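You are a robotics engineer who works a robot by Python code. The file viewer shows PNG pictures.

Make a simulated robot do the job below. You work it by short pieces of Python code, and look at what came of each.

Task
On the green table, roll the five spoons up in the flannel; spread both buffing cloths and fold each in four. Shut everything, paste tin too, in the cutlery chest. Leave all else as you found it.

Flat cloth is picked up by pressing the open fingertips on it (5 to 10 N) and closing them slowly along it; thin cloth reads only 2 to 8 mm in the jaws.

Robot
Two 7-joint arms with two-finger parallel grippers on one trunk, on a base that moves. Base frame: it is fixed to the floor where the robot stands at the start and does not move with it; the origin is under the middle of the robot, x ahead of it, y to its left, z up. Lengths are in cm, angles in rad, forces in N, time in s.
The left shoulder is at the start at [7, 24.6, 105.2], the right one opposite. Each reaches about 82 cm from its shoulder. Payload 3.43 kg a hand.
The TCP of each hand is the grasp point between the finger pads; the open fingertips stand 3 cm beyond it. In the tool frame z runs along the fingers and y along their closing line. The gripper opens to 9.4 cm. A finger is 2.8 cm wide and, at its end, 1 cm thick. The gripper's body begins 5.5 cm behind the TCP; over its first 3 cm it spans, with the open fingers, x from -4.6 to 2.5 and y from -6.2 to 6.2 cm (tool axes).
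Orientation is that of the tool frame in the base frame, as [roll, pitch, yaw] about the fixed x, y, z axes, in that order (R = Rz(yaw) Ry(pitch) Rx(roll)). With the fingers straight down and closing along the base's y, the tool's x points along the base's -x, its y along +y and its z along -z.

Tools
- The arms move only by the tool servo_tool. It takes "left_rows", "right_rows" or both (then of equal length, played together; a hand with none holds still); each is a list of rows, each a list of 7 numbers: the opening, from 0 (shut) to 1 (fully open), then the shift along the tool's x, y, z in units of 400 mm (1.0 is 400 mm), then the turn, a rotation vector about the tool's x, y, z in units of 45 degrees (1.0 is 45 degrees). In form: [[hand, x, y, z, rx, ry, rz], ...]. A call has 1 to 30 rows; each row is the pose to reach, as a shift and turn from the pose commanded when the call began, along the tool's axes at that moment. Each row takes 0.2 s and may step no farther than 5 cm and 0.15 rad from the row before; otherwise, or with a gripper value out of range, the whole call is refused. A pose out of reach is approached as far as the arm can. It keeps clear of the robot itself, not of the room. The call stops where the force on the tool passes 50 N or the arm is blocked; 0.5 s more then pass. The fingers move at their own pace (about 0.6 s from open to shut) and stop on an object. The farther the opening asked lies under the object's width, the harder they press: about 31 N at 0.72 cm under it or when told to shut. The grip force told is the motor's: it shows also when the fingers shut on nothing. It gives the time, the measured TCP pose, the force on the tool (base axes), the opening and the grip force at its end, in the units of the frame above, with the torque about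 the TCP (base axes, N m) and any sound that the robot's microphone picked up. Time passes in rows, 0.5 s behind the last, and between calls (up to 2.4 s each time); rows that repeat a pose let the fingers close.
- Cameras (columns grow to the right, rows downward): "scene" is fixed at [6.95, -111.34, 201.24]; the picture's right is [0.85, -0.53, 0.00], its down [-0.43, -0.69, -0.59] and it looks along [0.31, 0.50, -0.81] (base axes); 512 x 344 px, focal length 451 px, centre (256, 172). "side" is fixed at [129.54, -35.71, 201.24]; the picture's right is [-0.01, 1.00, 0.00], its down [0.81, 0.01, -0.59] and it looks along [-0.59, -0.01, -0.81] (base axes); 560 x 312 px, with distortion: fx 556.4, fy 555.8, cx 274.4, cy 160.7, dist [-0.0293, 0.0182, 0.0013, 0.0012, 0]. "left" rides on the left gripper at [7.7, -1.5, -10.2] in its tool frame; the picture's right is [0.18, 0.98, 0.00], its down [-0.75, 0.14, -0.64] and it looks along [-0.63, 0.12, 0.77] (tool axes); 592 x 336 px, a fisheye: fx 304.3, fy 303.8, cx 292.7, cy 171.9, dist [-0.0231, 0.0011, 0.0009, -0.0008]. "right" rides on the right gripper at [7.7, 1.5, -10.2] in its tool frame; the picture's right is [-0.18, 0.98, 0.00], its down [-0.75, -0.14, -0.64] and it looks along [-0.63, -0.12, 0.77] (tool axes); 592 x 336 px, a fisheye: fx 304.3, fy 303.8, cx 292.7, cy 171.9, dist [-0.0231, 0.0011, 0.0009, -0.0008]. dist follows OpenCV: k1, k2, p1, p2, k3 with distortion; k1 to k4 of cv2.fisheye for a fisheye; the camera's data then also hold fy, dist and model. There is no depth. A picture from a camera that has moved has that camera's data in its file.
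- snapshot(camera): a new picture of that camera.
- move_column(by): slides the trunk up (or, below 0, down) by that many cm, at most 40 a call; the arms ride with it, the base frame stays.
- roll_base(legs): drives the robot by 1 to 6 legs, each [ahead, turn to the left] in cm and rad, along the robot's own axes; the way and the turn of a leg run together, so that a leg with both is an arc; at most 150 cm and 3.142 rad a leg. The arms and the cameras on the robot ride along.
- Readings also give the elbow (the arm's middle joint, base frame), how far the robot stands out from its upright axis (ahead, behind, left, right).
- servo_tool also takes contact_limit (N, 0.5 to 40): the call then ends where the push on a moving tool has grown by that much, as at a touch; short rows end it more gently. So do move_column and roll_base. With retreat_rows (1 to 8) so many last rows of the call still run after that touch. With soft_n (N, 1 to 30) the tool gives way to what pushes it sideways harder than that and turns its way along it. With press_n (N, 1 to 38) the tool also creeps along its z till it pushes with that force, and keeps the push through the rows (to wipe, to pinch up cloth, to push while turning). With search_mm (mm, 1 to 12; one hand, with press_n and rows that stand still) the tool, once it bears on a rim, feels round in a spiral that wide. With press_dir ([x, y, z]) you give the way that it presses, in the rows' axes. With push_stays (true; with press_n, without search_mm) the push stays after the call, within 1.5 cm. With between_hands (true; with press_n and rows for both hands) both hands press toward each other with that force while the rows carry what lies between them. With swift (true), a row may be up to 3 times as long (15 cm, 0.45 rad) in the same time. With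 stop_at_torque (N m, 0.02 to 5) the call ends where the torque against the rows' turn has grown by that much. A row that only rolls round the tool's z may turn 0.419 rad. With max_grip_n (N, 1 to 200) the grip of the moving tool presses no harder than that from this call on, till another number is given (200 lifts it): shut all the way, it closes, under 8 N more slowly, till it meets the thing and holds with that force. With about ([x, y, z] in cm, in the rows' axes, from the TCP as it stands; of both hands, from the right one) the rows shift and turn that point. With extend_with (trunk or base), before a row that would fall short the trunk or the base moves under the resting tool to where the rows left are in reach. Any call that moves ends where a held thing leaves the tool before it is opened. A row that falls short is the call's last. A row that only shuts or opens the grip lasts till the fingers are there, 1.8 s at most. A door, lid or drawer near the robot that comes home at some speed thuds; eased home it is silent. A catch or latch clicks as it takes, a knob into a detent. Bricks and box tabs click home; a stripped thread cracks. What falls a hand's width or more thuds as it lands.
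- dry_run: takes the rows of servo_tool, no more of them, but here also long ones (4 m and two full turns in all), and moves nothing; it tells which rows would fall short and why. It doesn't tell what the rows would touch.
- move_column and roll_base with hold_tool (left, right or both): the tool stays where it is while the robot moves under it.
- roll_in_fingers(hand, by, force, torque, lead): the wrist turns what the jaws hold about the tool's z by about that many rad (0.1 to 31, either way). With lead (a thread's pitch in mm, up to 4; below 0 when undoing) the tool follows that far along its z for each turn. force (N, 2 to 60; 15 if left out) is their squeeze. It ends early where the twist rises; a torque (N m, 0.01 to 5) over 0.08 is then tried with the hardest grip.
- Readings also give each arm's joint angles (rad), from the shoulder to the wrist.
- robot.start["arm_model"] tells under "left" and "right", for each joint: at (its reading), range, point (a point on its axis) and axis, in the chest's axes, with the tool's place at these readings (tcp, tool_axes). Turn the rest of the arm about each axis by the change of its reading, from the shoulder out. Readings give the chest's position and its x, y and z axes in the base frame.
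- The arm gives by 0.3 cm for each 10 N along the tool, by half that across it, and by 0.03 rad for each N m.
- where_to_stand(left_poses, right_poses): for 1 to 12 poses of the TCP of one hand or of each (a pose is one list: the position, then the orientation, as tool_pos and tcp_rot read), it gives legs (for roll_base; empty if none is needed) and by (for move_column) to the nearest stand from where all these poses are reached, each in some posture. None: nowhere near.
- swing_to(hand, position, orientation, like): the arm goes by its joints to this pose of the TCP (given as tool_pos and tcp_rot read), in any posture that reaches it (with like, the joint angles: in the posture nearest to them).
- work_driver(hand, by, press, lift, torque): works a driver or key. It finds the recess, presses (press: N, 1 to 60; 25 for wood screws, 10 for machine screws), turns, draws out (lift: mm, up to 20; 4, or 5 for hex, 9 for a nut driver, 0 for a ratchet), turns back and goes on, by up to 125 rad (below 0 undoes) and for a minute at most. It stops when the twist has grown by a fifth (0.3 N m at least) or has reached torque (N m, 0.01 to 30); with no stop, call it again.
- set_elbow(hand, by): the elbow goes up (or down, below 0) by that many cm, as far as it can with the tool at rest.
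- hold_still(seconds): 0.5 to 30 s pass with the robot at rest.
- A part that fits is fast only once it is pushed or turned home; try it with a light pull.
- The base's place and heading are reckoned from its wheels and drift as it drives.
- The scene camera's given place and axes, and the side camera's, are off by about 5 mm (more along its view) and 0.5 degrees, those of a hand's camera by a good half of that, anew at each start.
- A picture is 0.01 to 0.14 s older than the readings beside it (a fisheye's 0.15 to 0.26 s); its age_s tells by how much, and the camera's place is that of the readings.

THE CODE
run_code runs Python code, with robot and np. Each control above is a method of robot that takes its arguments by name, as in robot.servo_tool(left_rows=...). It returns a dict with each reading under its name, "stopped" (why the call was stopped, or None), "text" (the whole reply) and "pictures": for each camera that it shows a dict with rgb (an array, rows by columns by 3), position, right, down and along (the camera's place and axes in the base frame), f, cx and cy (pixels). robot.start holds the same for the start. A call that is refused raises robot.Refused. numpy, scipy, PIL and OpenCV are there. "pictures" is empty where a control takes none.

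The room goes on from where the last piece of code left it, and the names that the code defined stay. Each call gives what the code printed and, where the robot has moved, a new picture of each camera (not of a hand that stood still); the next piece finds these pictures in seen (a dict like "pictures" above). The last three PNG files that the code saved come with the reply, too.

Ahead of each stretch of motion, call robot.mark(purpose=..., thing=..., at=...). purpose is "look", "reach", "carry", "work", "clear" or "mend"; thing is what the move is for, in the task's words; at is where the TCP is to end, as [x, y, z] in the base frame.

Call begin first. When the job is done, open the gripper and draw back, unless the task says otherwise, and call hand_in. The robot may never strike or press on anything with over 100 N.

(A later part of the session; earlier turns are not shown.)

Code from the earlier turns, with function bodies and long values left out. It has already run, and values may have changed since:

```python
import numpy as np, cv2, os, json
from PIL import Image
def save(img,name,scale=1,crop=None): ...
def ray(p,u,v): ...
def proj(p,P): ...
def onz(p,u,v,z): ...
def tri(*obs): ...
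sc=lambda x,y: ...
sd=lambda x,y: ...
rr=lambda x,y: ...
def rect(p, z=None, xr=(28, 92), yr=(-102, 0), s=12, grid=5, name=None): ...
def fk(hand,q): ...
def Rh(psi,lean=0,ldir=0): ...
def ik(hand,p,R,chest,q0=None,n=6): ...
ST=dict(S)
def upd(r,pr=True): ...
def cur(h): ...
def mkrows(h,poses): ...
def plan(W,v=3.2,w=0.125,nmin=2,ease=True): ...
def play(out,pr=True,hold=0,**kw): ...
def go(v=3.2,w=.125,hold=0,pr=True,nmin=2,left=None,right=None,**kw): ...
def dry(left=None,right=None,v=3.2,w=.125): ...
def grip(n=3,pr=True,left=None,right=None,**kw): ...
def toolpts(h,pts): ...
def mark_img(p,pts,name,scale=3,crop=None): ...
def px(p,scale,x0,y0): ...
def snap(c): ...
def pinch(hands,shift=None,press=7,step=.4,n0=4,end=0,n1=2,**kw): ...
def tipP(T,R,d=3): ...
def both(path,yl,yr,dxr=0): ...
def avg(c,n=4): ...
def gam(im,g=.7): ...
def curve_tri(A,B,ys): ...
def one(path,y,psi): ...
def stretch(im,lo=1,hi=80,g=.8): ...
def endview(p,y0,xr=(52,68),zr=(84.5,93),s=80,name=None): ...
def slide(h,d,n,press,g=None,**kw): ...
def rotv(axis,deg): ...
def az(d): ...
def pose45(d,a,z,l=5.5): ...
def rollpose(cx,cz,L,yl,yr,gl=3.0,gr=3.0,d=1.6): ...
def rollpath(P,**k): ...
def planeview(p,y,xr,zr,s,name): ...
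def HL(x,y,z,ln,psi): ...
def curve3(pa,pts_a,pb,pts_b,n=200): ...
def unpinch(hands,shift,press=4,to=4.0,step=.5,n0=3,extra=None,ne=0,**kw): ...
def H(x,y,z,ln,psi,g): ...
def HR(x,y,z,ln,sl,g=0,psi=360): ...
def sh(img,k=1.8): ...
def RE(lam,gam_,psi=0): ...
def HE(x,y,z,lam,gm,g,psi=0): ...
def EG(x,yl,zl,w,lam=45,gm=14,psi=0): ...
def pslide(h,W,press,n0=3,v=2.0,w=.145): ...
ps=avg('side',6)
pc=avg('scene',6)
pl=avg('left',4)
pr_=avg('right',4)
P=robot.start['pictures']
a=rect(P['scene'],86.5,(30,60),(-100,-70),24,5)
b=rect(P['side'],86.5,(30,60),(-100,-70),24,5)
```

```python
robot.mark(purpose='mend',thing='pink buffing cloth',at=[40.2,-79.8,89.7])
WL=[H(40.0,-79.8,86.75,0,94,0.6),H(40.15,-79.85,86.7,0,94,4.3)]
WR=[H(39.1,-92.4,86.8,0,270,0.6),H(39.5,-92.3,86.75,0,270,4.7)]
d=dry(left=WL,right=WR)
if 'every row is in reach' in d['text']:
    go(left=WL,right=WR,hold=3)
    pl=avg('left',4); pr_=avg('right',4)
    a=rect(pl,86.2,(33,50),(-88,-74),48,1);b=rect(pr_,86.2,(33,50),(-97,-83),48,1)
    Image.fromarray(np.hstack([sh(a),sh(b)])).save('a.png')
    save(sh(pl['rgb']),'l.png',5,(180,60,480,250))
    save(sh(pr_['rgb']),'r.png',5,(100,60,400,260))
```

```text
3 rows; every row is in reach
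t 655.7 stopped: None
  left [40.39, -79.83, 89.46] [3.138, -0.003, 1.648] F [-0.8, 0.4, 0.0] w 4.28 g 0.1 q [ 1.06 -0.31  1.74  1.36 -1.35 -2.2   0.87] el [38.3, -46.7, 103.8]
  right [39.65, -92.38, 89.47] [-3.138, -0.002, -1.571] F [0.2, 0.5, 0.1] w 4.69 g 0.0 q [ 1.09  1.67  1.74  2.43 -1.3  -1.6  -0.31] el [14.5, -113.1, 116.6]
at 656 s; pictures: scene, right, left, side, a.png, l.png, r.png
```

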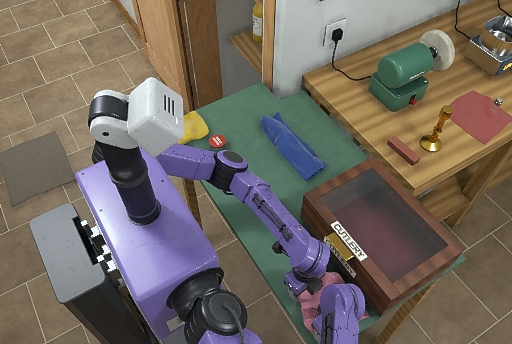

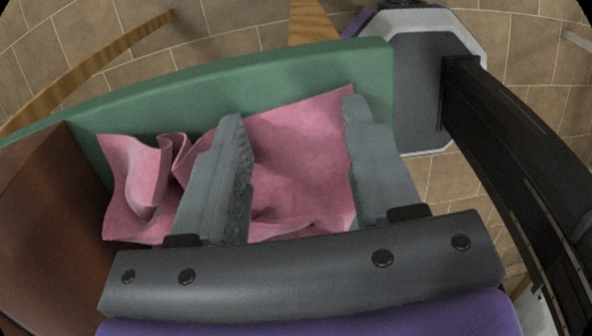

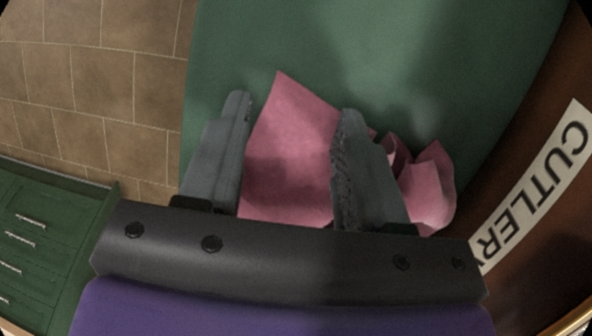

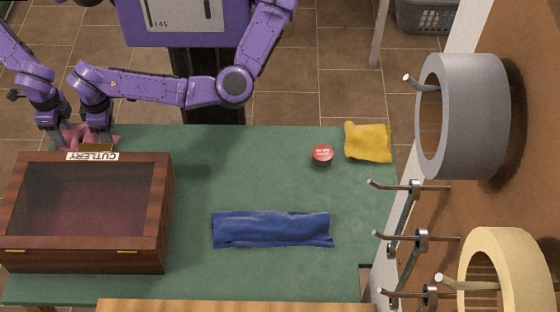

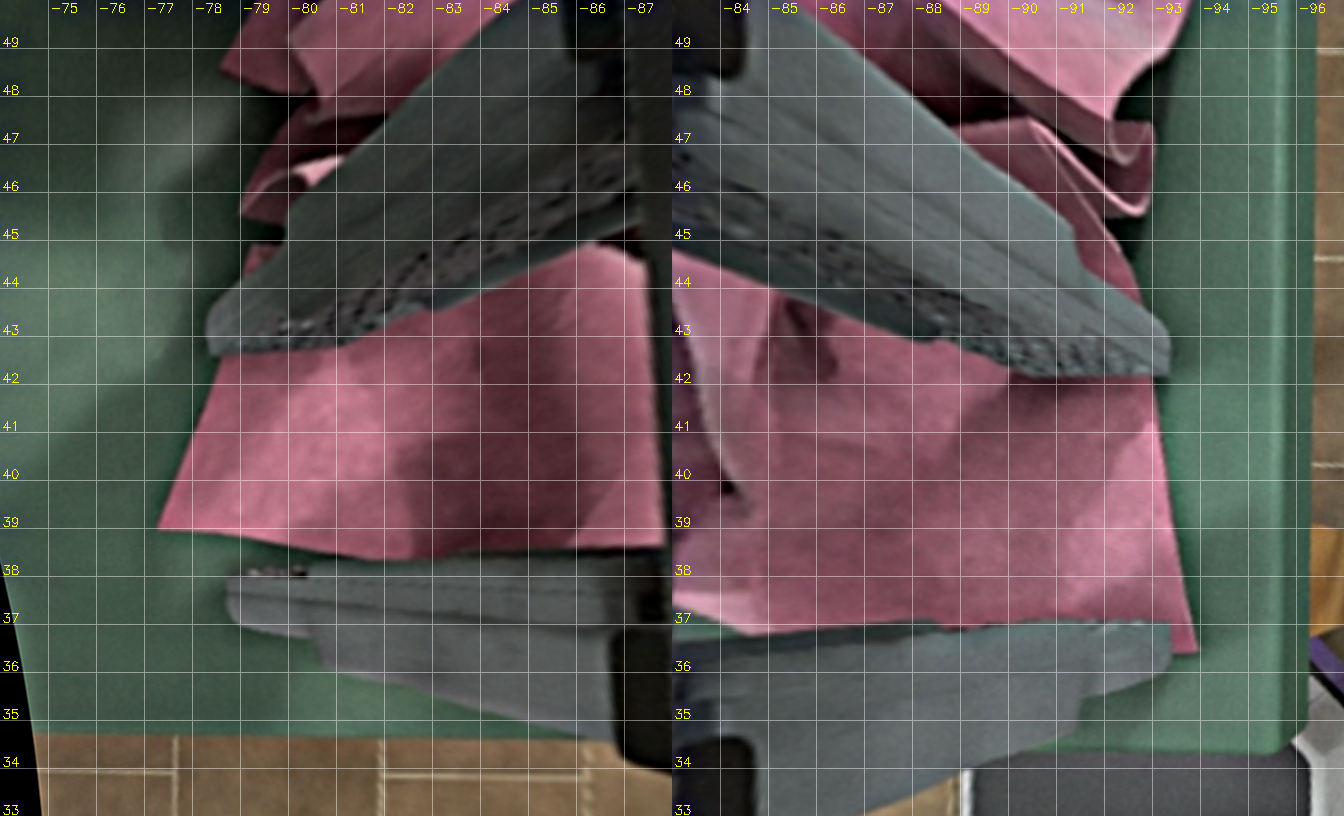

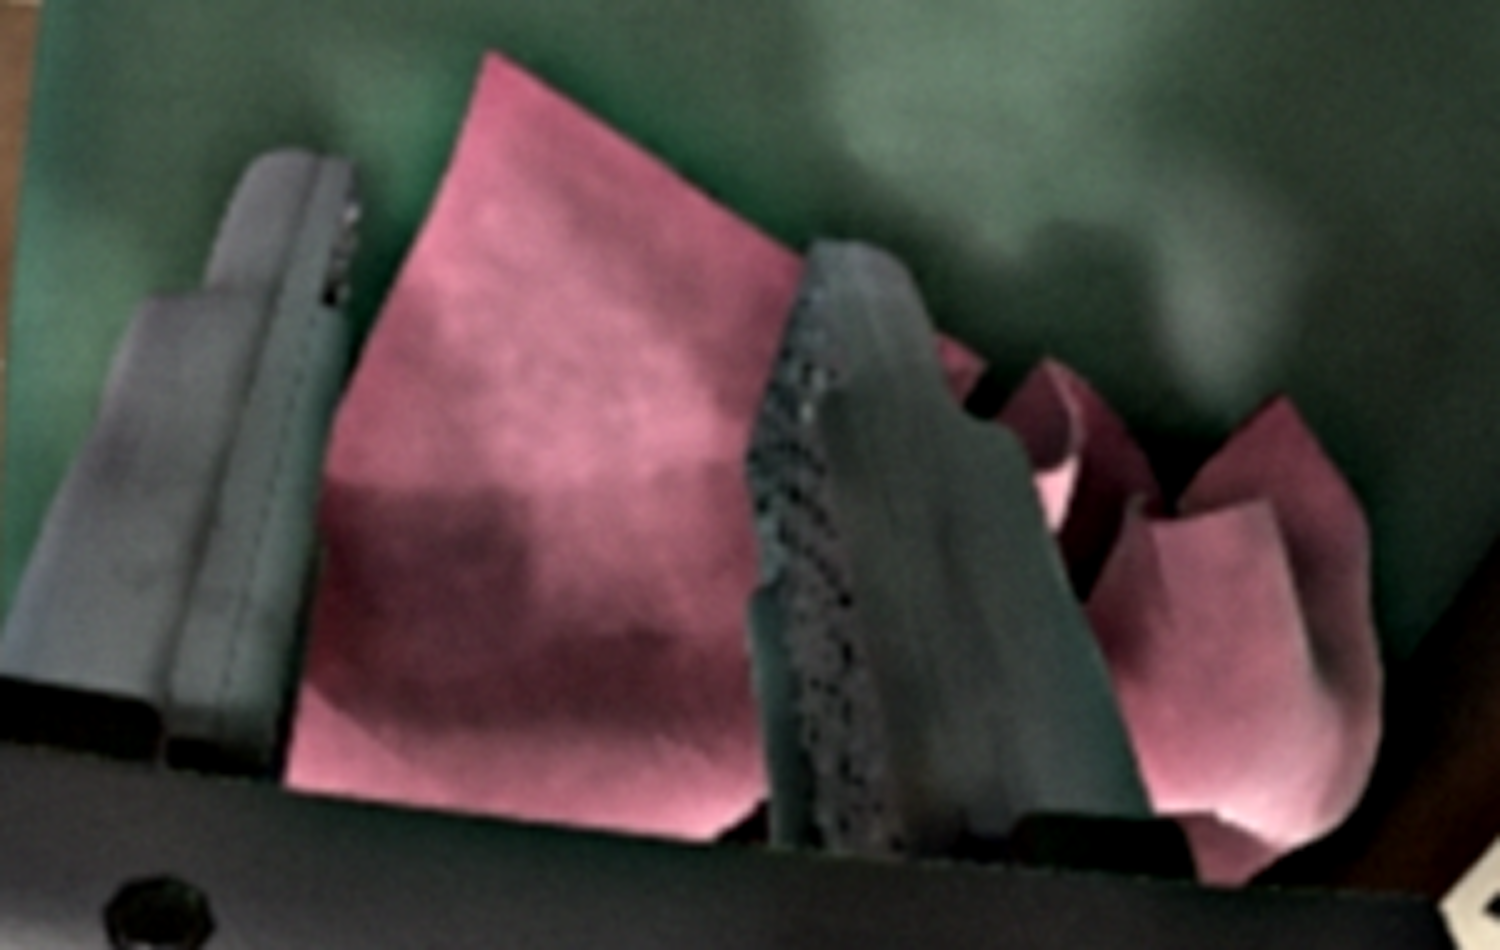

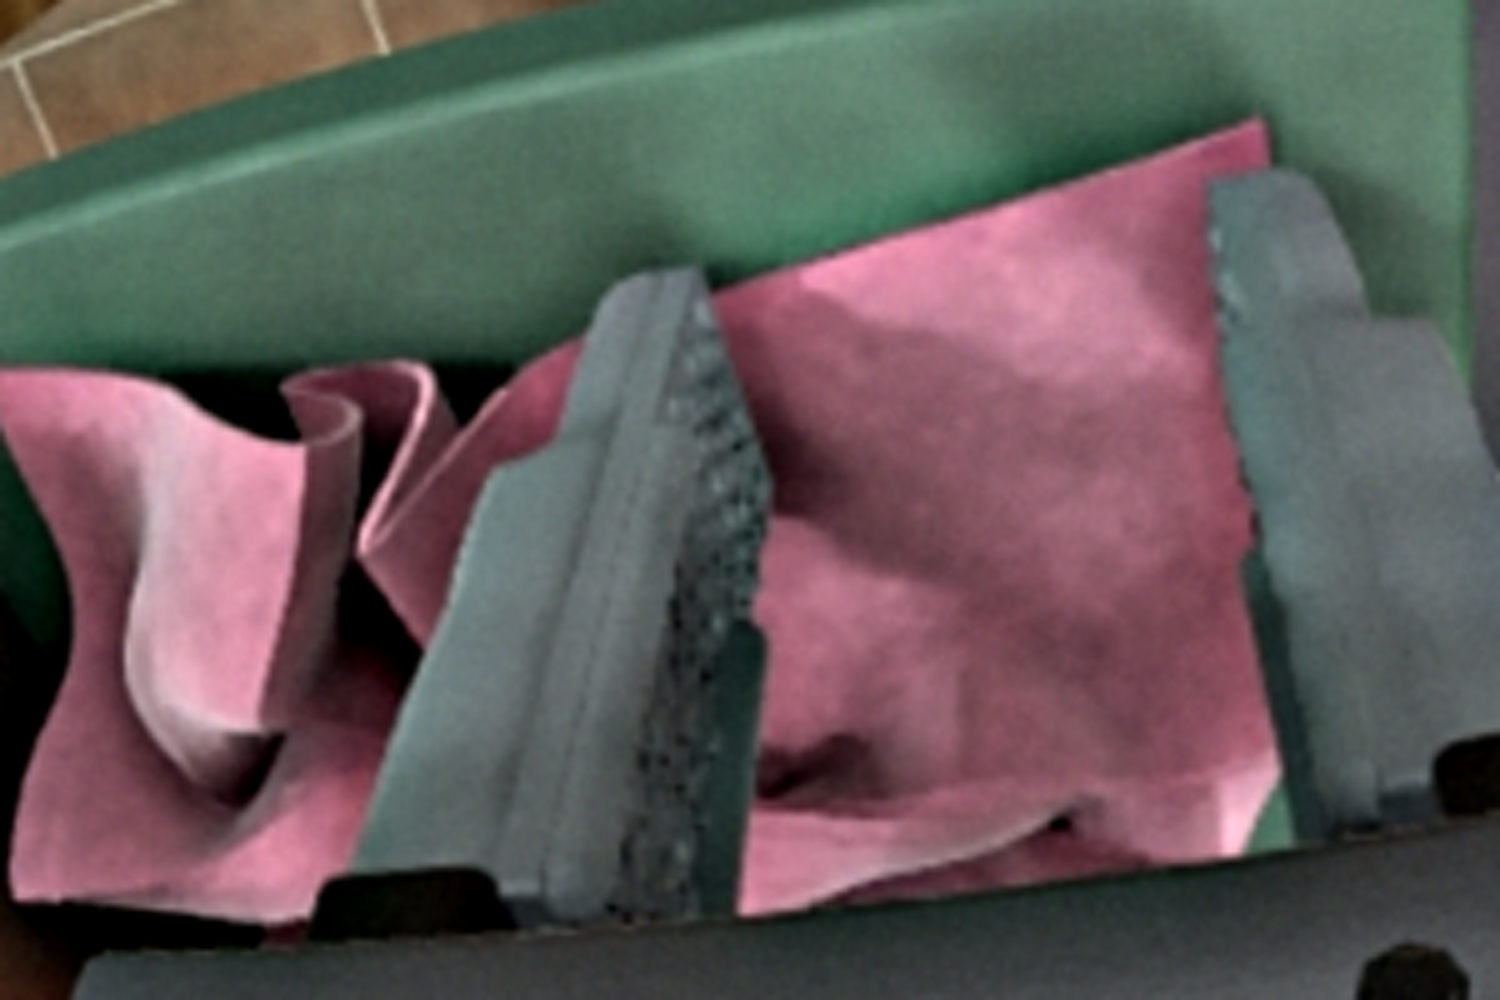

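```python
robot.mark(purpose='reach',thing='pink buffing cloth',at=[41.3,-79.4,89.3])
WL=[H(41.3,-79.4,86.35,0,78,4.3)]
WR=[H(39.2,-92.2,86.35,0,273,4.7)]
d=dry(left=WL,right=WR)
if 'every row is in reach' in d['text']:
    go(left=WL,right=WR,hold=0)
    pl=avg('left',4); pr_=avg('right',4)
    a=rect(pl,86.2,(33,50),(-88,-74),48,1);b=rect(pr_,86.2,(33,50),(-97,-83),48,1)
    Image.fromarray(np.hstack([sh(a),sh(b)])).save('a.png')
```

```text
4 rows; every row is in reach
t 657.0 stopped: None
  left [41.31, -79.44, 89.33] [-3.136, -0.003, 1.358] F [-0.9, -0.1, 0.0] w 4.28 g 0.0 q [ 1.04 -0.31  1.77  1.35 -1.36 -2.23  0.56] el [38.2, -46.5, 103.1]
  right [39.17, -92.18, 89.35] [-3.14, 0.002, -1.52] F [0.9, 0.3, 0.2] w 4.69 g 0.1 q [ 1.09  1.68  1.74  2.45 -1.31 -1.59 -0.36] el [14.2, -113.1, 116.7]
at 657 s; pictures: scene, right, left, side, a.png
```

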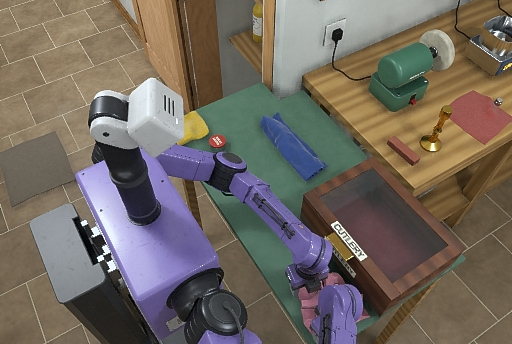

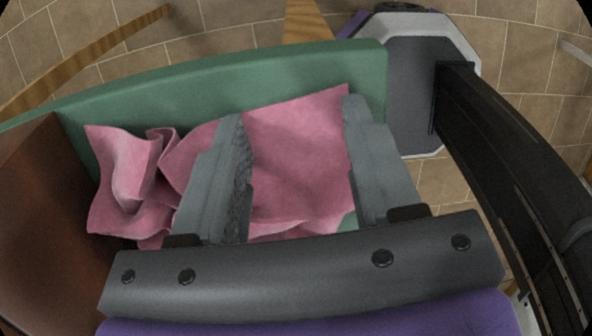

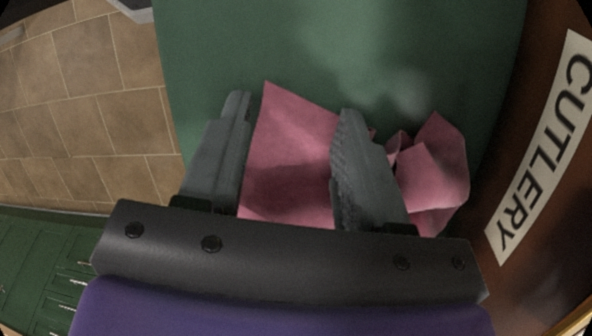

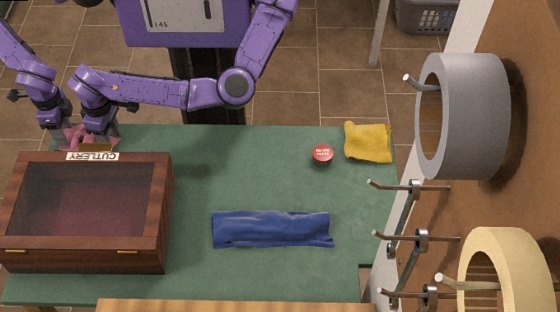

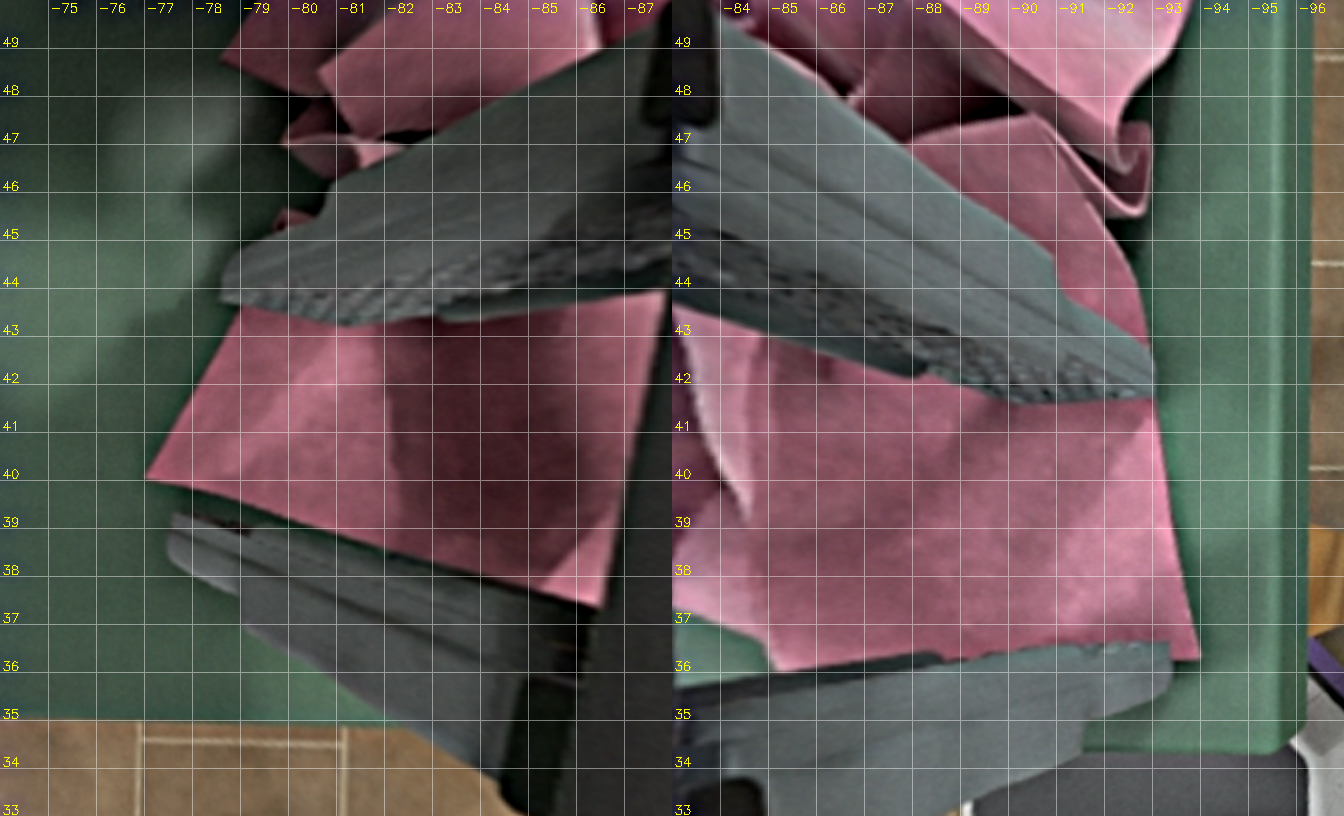

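```python
robot.mark(purpose='work',thing='pink buffing cloth',at=[42.4,-79.7,89.1])
go(left=[H(41.85,-79.45,86.35,0,73,3.5)])
a=np.radians(-17)
r=pinch(['left','right'],{'left':[.8*np.cos(a),.8*np.sin(a),0],'right':[1.2,.06,0]},press=7)
pl=avg('left',4); pr_=avg('right',4)
save(sh(pl['rgb']),'l.png',4,(180,60,480,250))
save(sh(pr_['rgb']),'r.png',4,(100,60,400,260))
```

```text
t 658.4 stopped: None
  left [41.85, -79.45, 89.3] [3.138, 0.0, 1.274] F [-1.0, 0.5, -0.4] w 3.38 g 0.0 q [ 1.04 -0.3   1.77  1.34 -1.37 -2.22  0.46] el [38.2, -46.4, 103.2]
  right [39.17, -92.17, 89.36] [-3.14, 0.002, -1.52] F [0.9, 0.3, 0.1] w 4.69 g 0.0 q [ 1.09  1.68  1.74  2.45 -1.31 -1.59 -0.36] el [14.2, -113.1, 116.7]
t 661.8 stopped: None
  left [42.42, -79.63, 89.11] [3.136, 0.002, 1.272] F [-2.8, 1.0, 6.7] w 0.16 g 28.0 q [ 1.05 -0.31  1.77  1.3  -1.39 -2.19  0.42] el [38.2, -46.7, 103.4]
  right [40.23, -92.1, 89.15] [3.138, 0.002, -1.517] F [-1.8, 0.9, 7.5] w 0.28 g 15.6 q [ 1.1   1.63  1.74  2.4  -1.29 -1.61 -0.36] el [15.4, -113.1, 116.1]
at 662 s; pictures: scene, right, left, side, l.png, r.png
```

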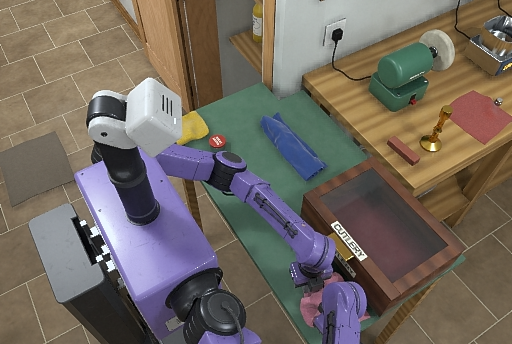

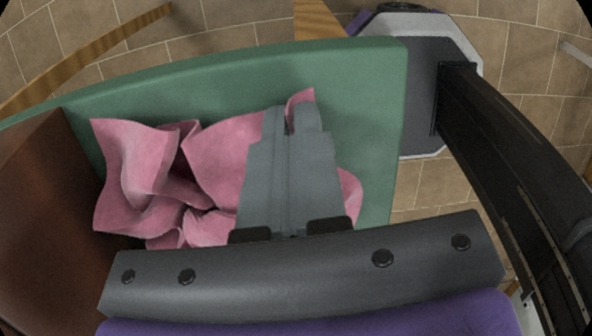

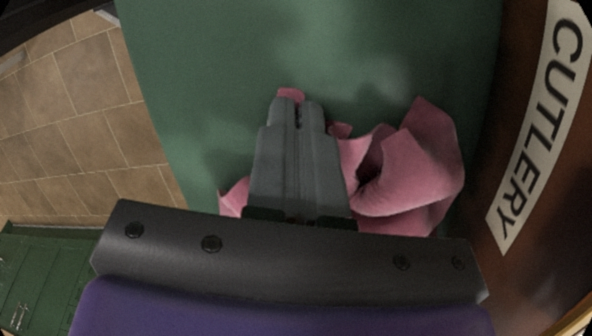

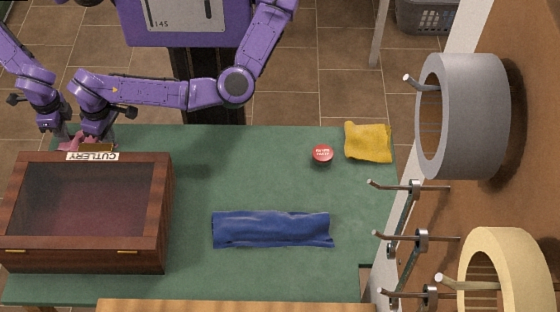

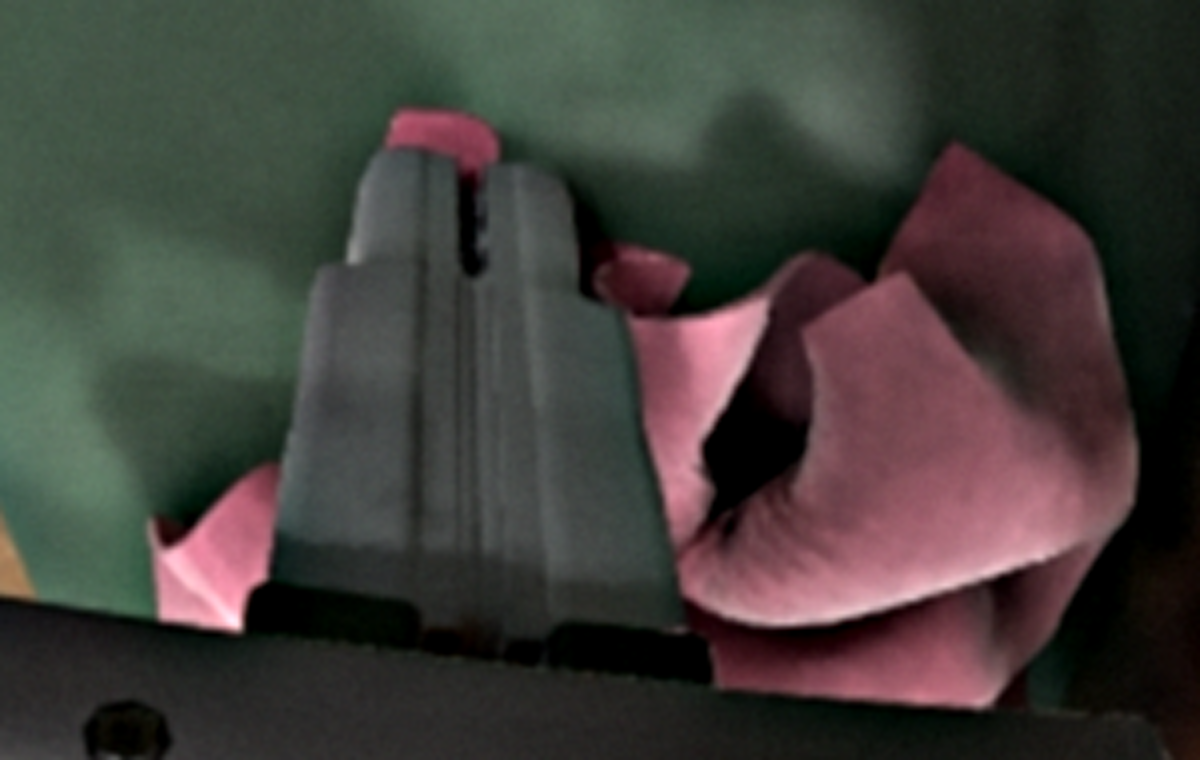

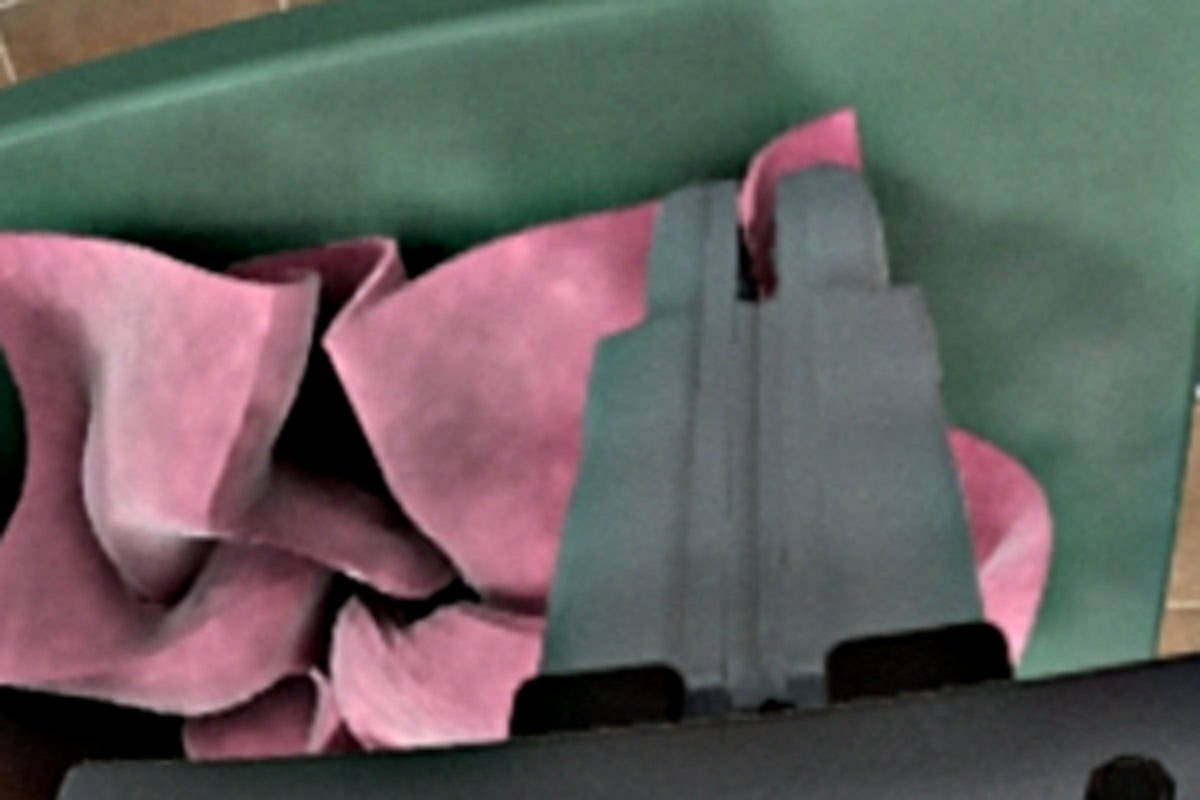

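```python
robot.mark(purpose='work',thing='pink buffing cloth',at=[47,-32,114])
r=upd(robot.move_column(by=10))
print(ST.keys() if isinstance(ST,dict) else ST)
WL=[H(43.5,-73,102,-6,84,0),H(45,-56,109,-16,90,0),H(48,-32.3,112,-26,90,0)]
WR=[H(43,-89,102,-6,271,0),H(45,-74,109,-16,270,0),H(48,-51,112,-26,270,0)]
d=dry(left=WL,right=WR)
pl=avg('left',2); pr_=avg('right',2)
```

```text
t 663.6 stopped: None
  left [42.63, -79.71, 98.51] [3.136, 0.0, 1.274] F [-0.1, 0.1, -0.6] w 0.16 g 27.9 q [ 1.04 -0.31  1.77  1.3  -1.4  -2.18  0.41] el [38.2, -46.6, 113.1]
  right [40.42, -92.19, 98.62] [3.138, 0.003, -1.518] F [0.5, 0.5, -0.3] w 0.28 g 15.9 q [ 1.08  1.63  1.75  2.4  -1.3  -1.6  -0.36] el [15.5, -113.1, 125.8]
dict_keys(['stopped', 'text', 't', 'left_tool_pos', 'left_tcp_rot', 'left_contact_force', 'left_wrist_torque', 'left_gripper_width', 'left_grip_force', 'left_joint angles', 'left_elbow', 'right_tool_pos', 'right_tcp_rot', 'right_contact_force', 'right_wrist_torque', 'right_gripper_width', 'right_grip_force', 'right_joint angles', 'right_elbow', 'trunk travel left (down, up)', 'robot x, y, heading', 'stands out', 'chest position', 'chest axes', 'pictures', 'arm_model', "left joints allow a turn about the tool's z of", 'left_mean force', 'right_mean force', "right joints allow a turn about the tool's z of", 'stopped in row 7 (right hand)', 'right_still pressing with', 'stopped in row 4 (right hand)', 'stopped in row 5 (left hand)', 'right hand out of reach, approached as far as the arm can'])
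18 rows; left hand would fall short: row 15, 16, 17, 18 (row 15: joint 4 at its end (1 is at the shoulder); short by 2.1 cm and 0.017 rad; the last pose is in reach with the trunk moved by -5.0 cm; with extend_with the robot looks for a place from which the rows are in reach)
at 664 s; pictures: scene, right, left, side
```

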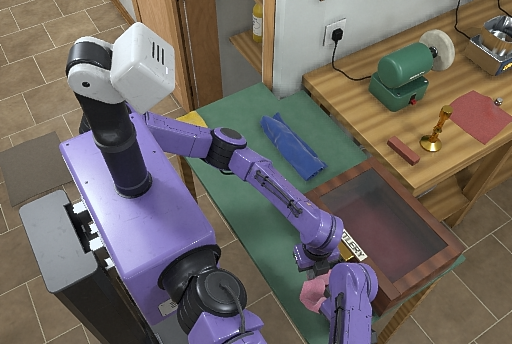

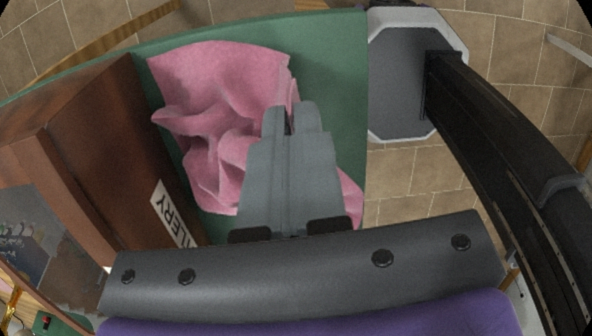

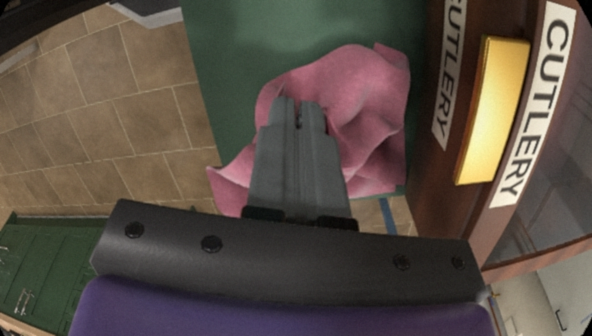

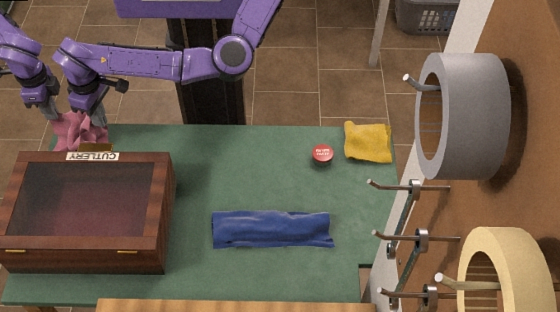

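```python
WL=[H(43.5,-73,102,-6,84,0),H(45.5,-56,109,-15,90,0),H(53.5,-32.3,112,-26,90,0)]
WR=[H(43,-89,102,-6,271,0),H(45.5,-74,109,-15,270,0),H(53.5,-51,112,-26,270,0)]
d=dry(left=WL,right=WR)
if 'every row is in reach' in d['text']:
    go(left=WL,right=WR,hold=2)
    ps=avg('side',4); pl=avg('left',3); pr_=avg('right',3); pc=avg('scene',4)
    save(sh(ps['rgb']),'s.png',5,(130,20,400,270))
    save(sh(pc['rgb']),'c.png',5,(170,60,400,280))
```

```text
18 rows; every row is in reach
t 665.6 stopped: stopped in row 7 (left hand): the held thing left the tool; the commanded pose is now the measured one
  left [43.76, -65.51, 109.01] [2.969, -0.007, 1.518] F [-0.4, 0.3, -0.9] w 0.0 g 15.6 q [ 1.33  0.17  1.8   1.96 -1.03 -2.35  0.95] el [43.3, -32.9, 119.6]
  right [43.63, -82.99, 108.92] [-2.964, -0.002, -1.564] F [0.4, 0.7, -0.3] w 0.28 g 15.6 q [ 1.29  1.34  1.92  2.49 -1.08 -1.94  0.17] el [23.4, -111.7, 124.4]
t: 665.6
left_tool_pos: [43.76, -65.51, 109.01]
left_tcp_rot: [2.969, -0.007, 1.518]
left_contact_force: [-0.4, 0.3, -0.9]
left_wrist_torque: [-0.07, -0.09, -0.01]
left_gripper_width: 0.0
left_grip_force: 15.6
left_joint angles: [1.326, 0.173, 1.799, 1.958, -1.033, -2.351, 0.949]
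left_elbow: [43.3, -32.9, 119.6]
right_tool_pos: [43.63, -82.99, 108.92]
right_tcp_rot: [-2.964, -0.002, -1.564]
right_
at 666 s; pictures: scene, right, left, side, s.png, c.png
```

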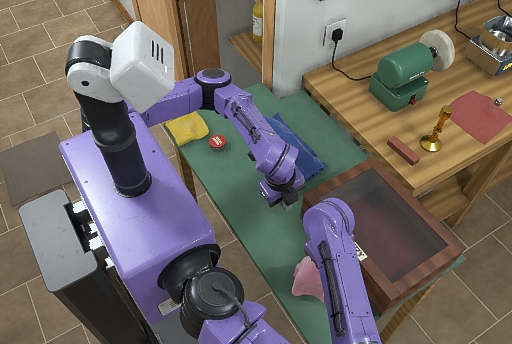

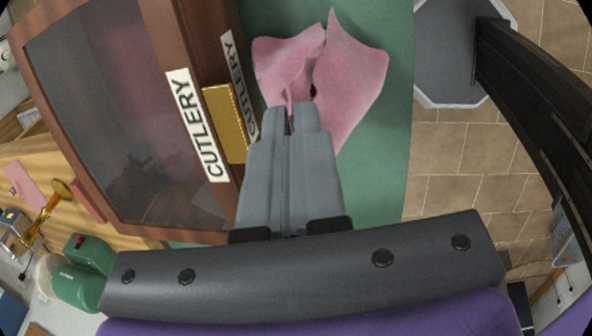

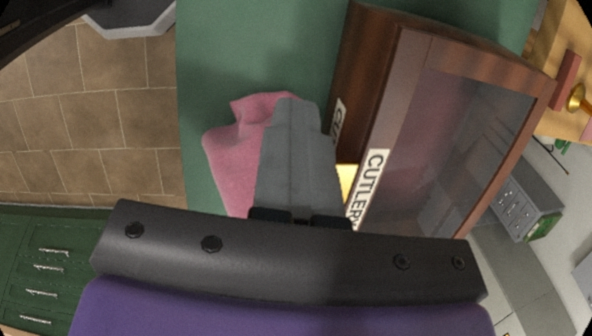

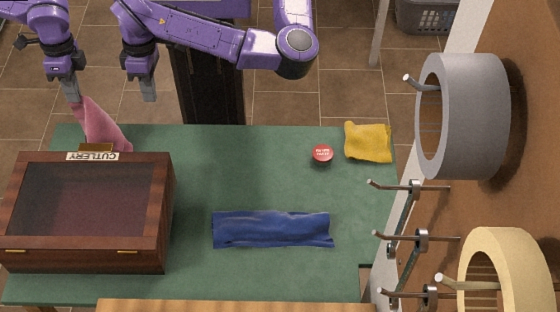

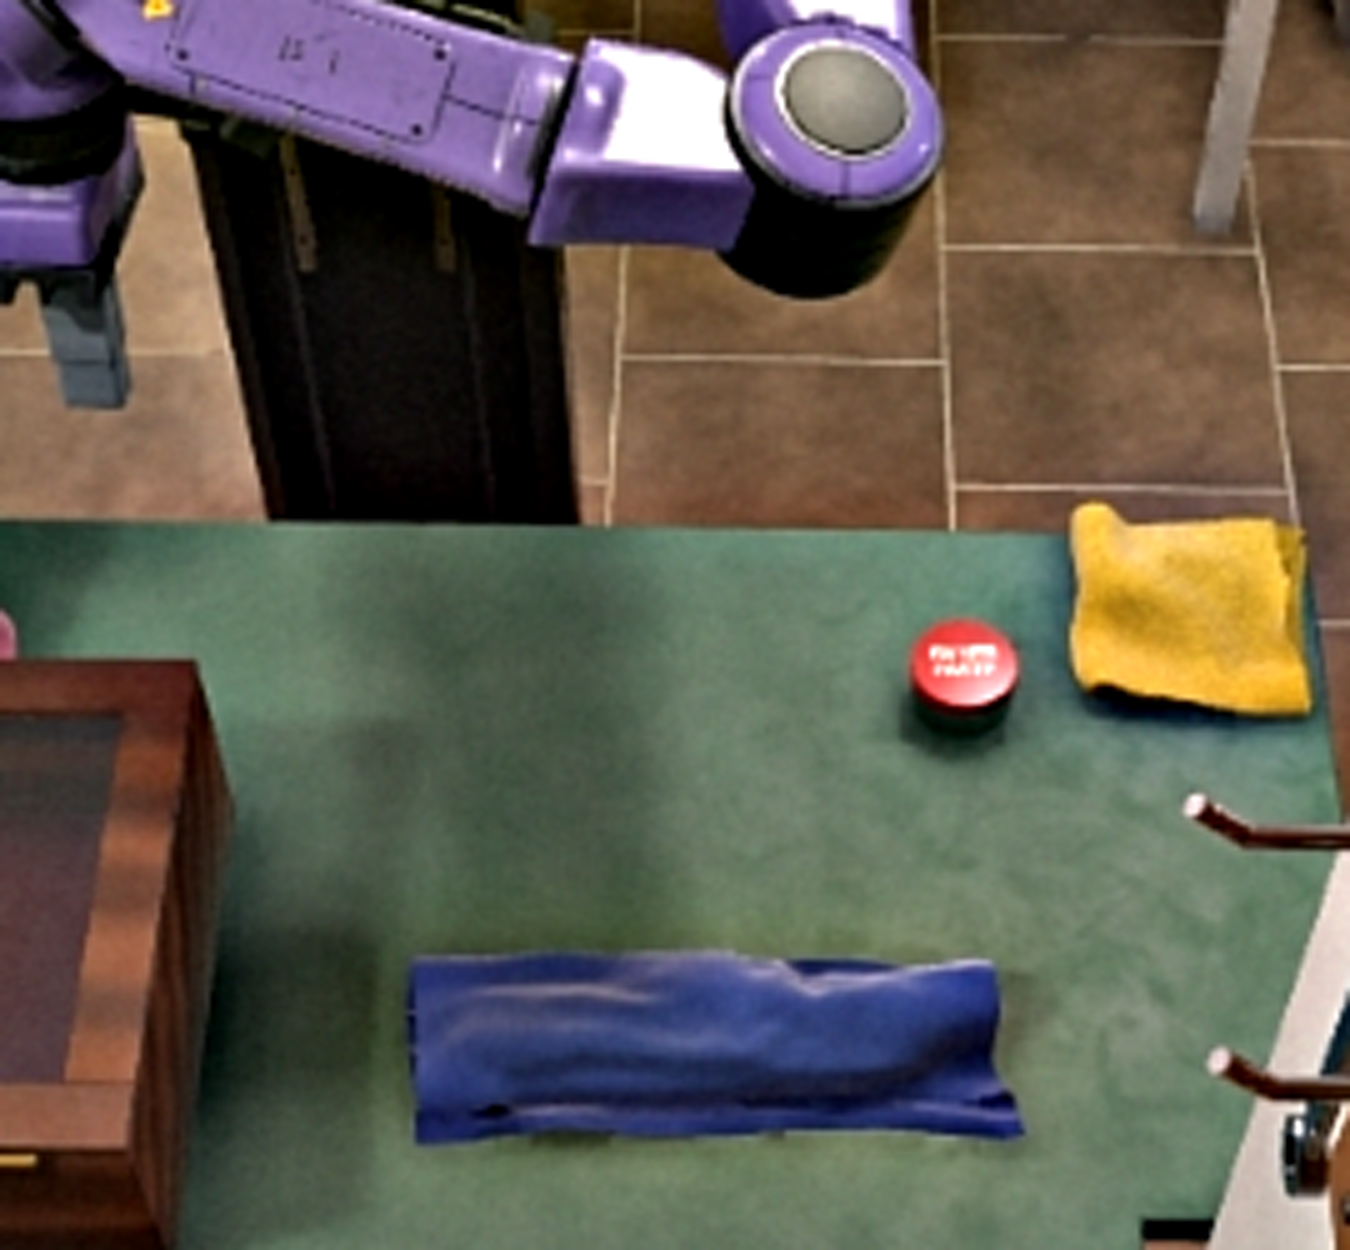

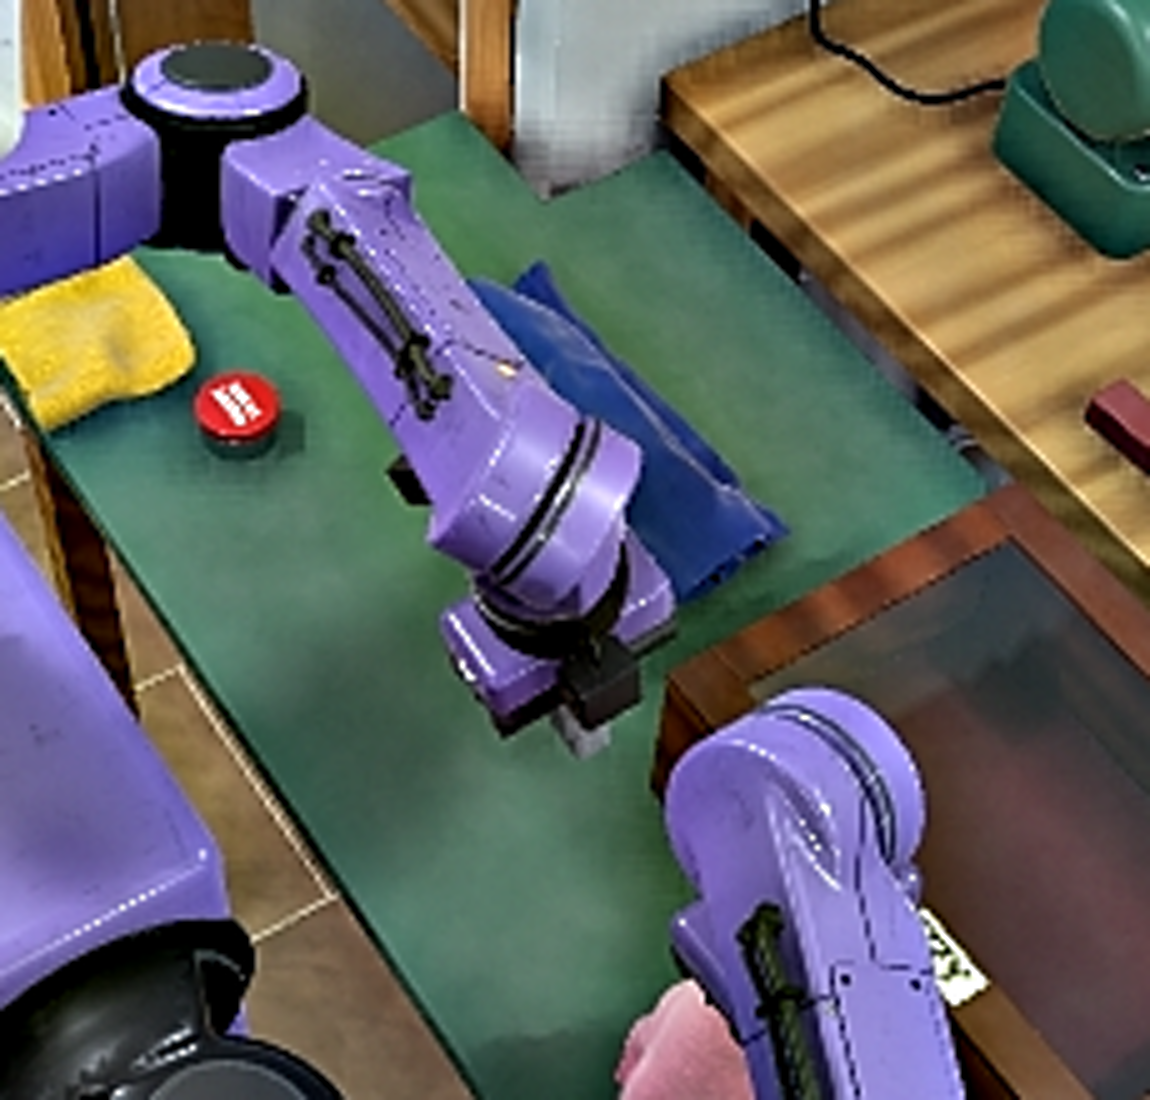

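```python
save(sh(pr_['rgb']),'r.png',7,(220,0,420,180))
save(sh(pl['rgb']),'l.png',7,(180,70,360,230))
a=cv2.resize(sh(ps['rgb'])[60:180,40:170],None,fx=7,fy=7,interpolation=cv2.INTER_CUBIC)
b=cv2.resize(sh(pc['rgb'])[210:330,260:380],None,fx=7,fy=7,interpolation=cv2.INTER_CUBIC)
Image.fromarray(np.hstack([a,b])).save('a.png')
print(pl['position'],pr_['position'])
for uv in[(332,7),(253,40),(388,55),(325,25),(337,155)]: print(uv,onz(pr_,*uv,86.2).round(1))
```

```text
[ 41.   -57.61 118.84] [ 40.46 -90.52 118.72]
(332, 7) [ 43.1 -85.1  86.2]
(253, 40) [ 52.4 -82.5  86.2]
(388, 55) [ 37.6 -79.2  86.2]
(325, 25) [ 44.1 -83.1  86.2]
(337, 155) [ 44.7 -65.5  86.2]
at 666 s; pictures: r.png, l.png, a.png
```

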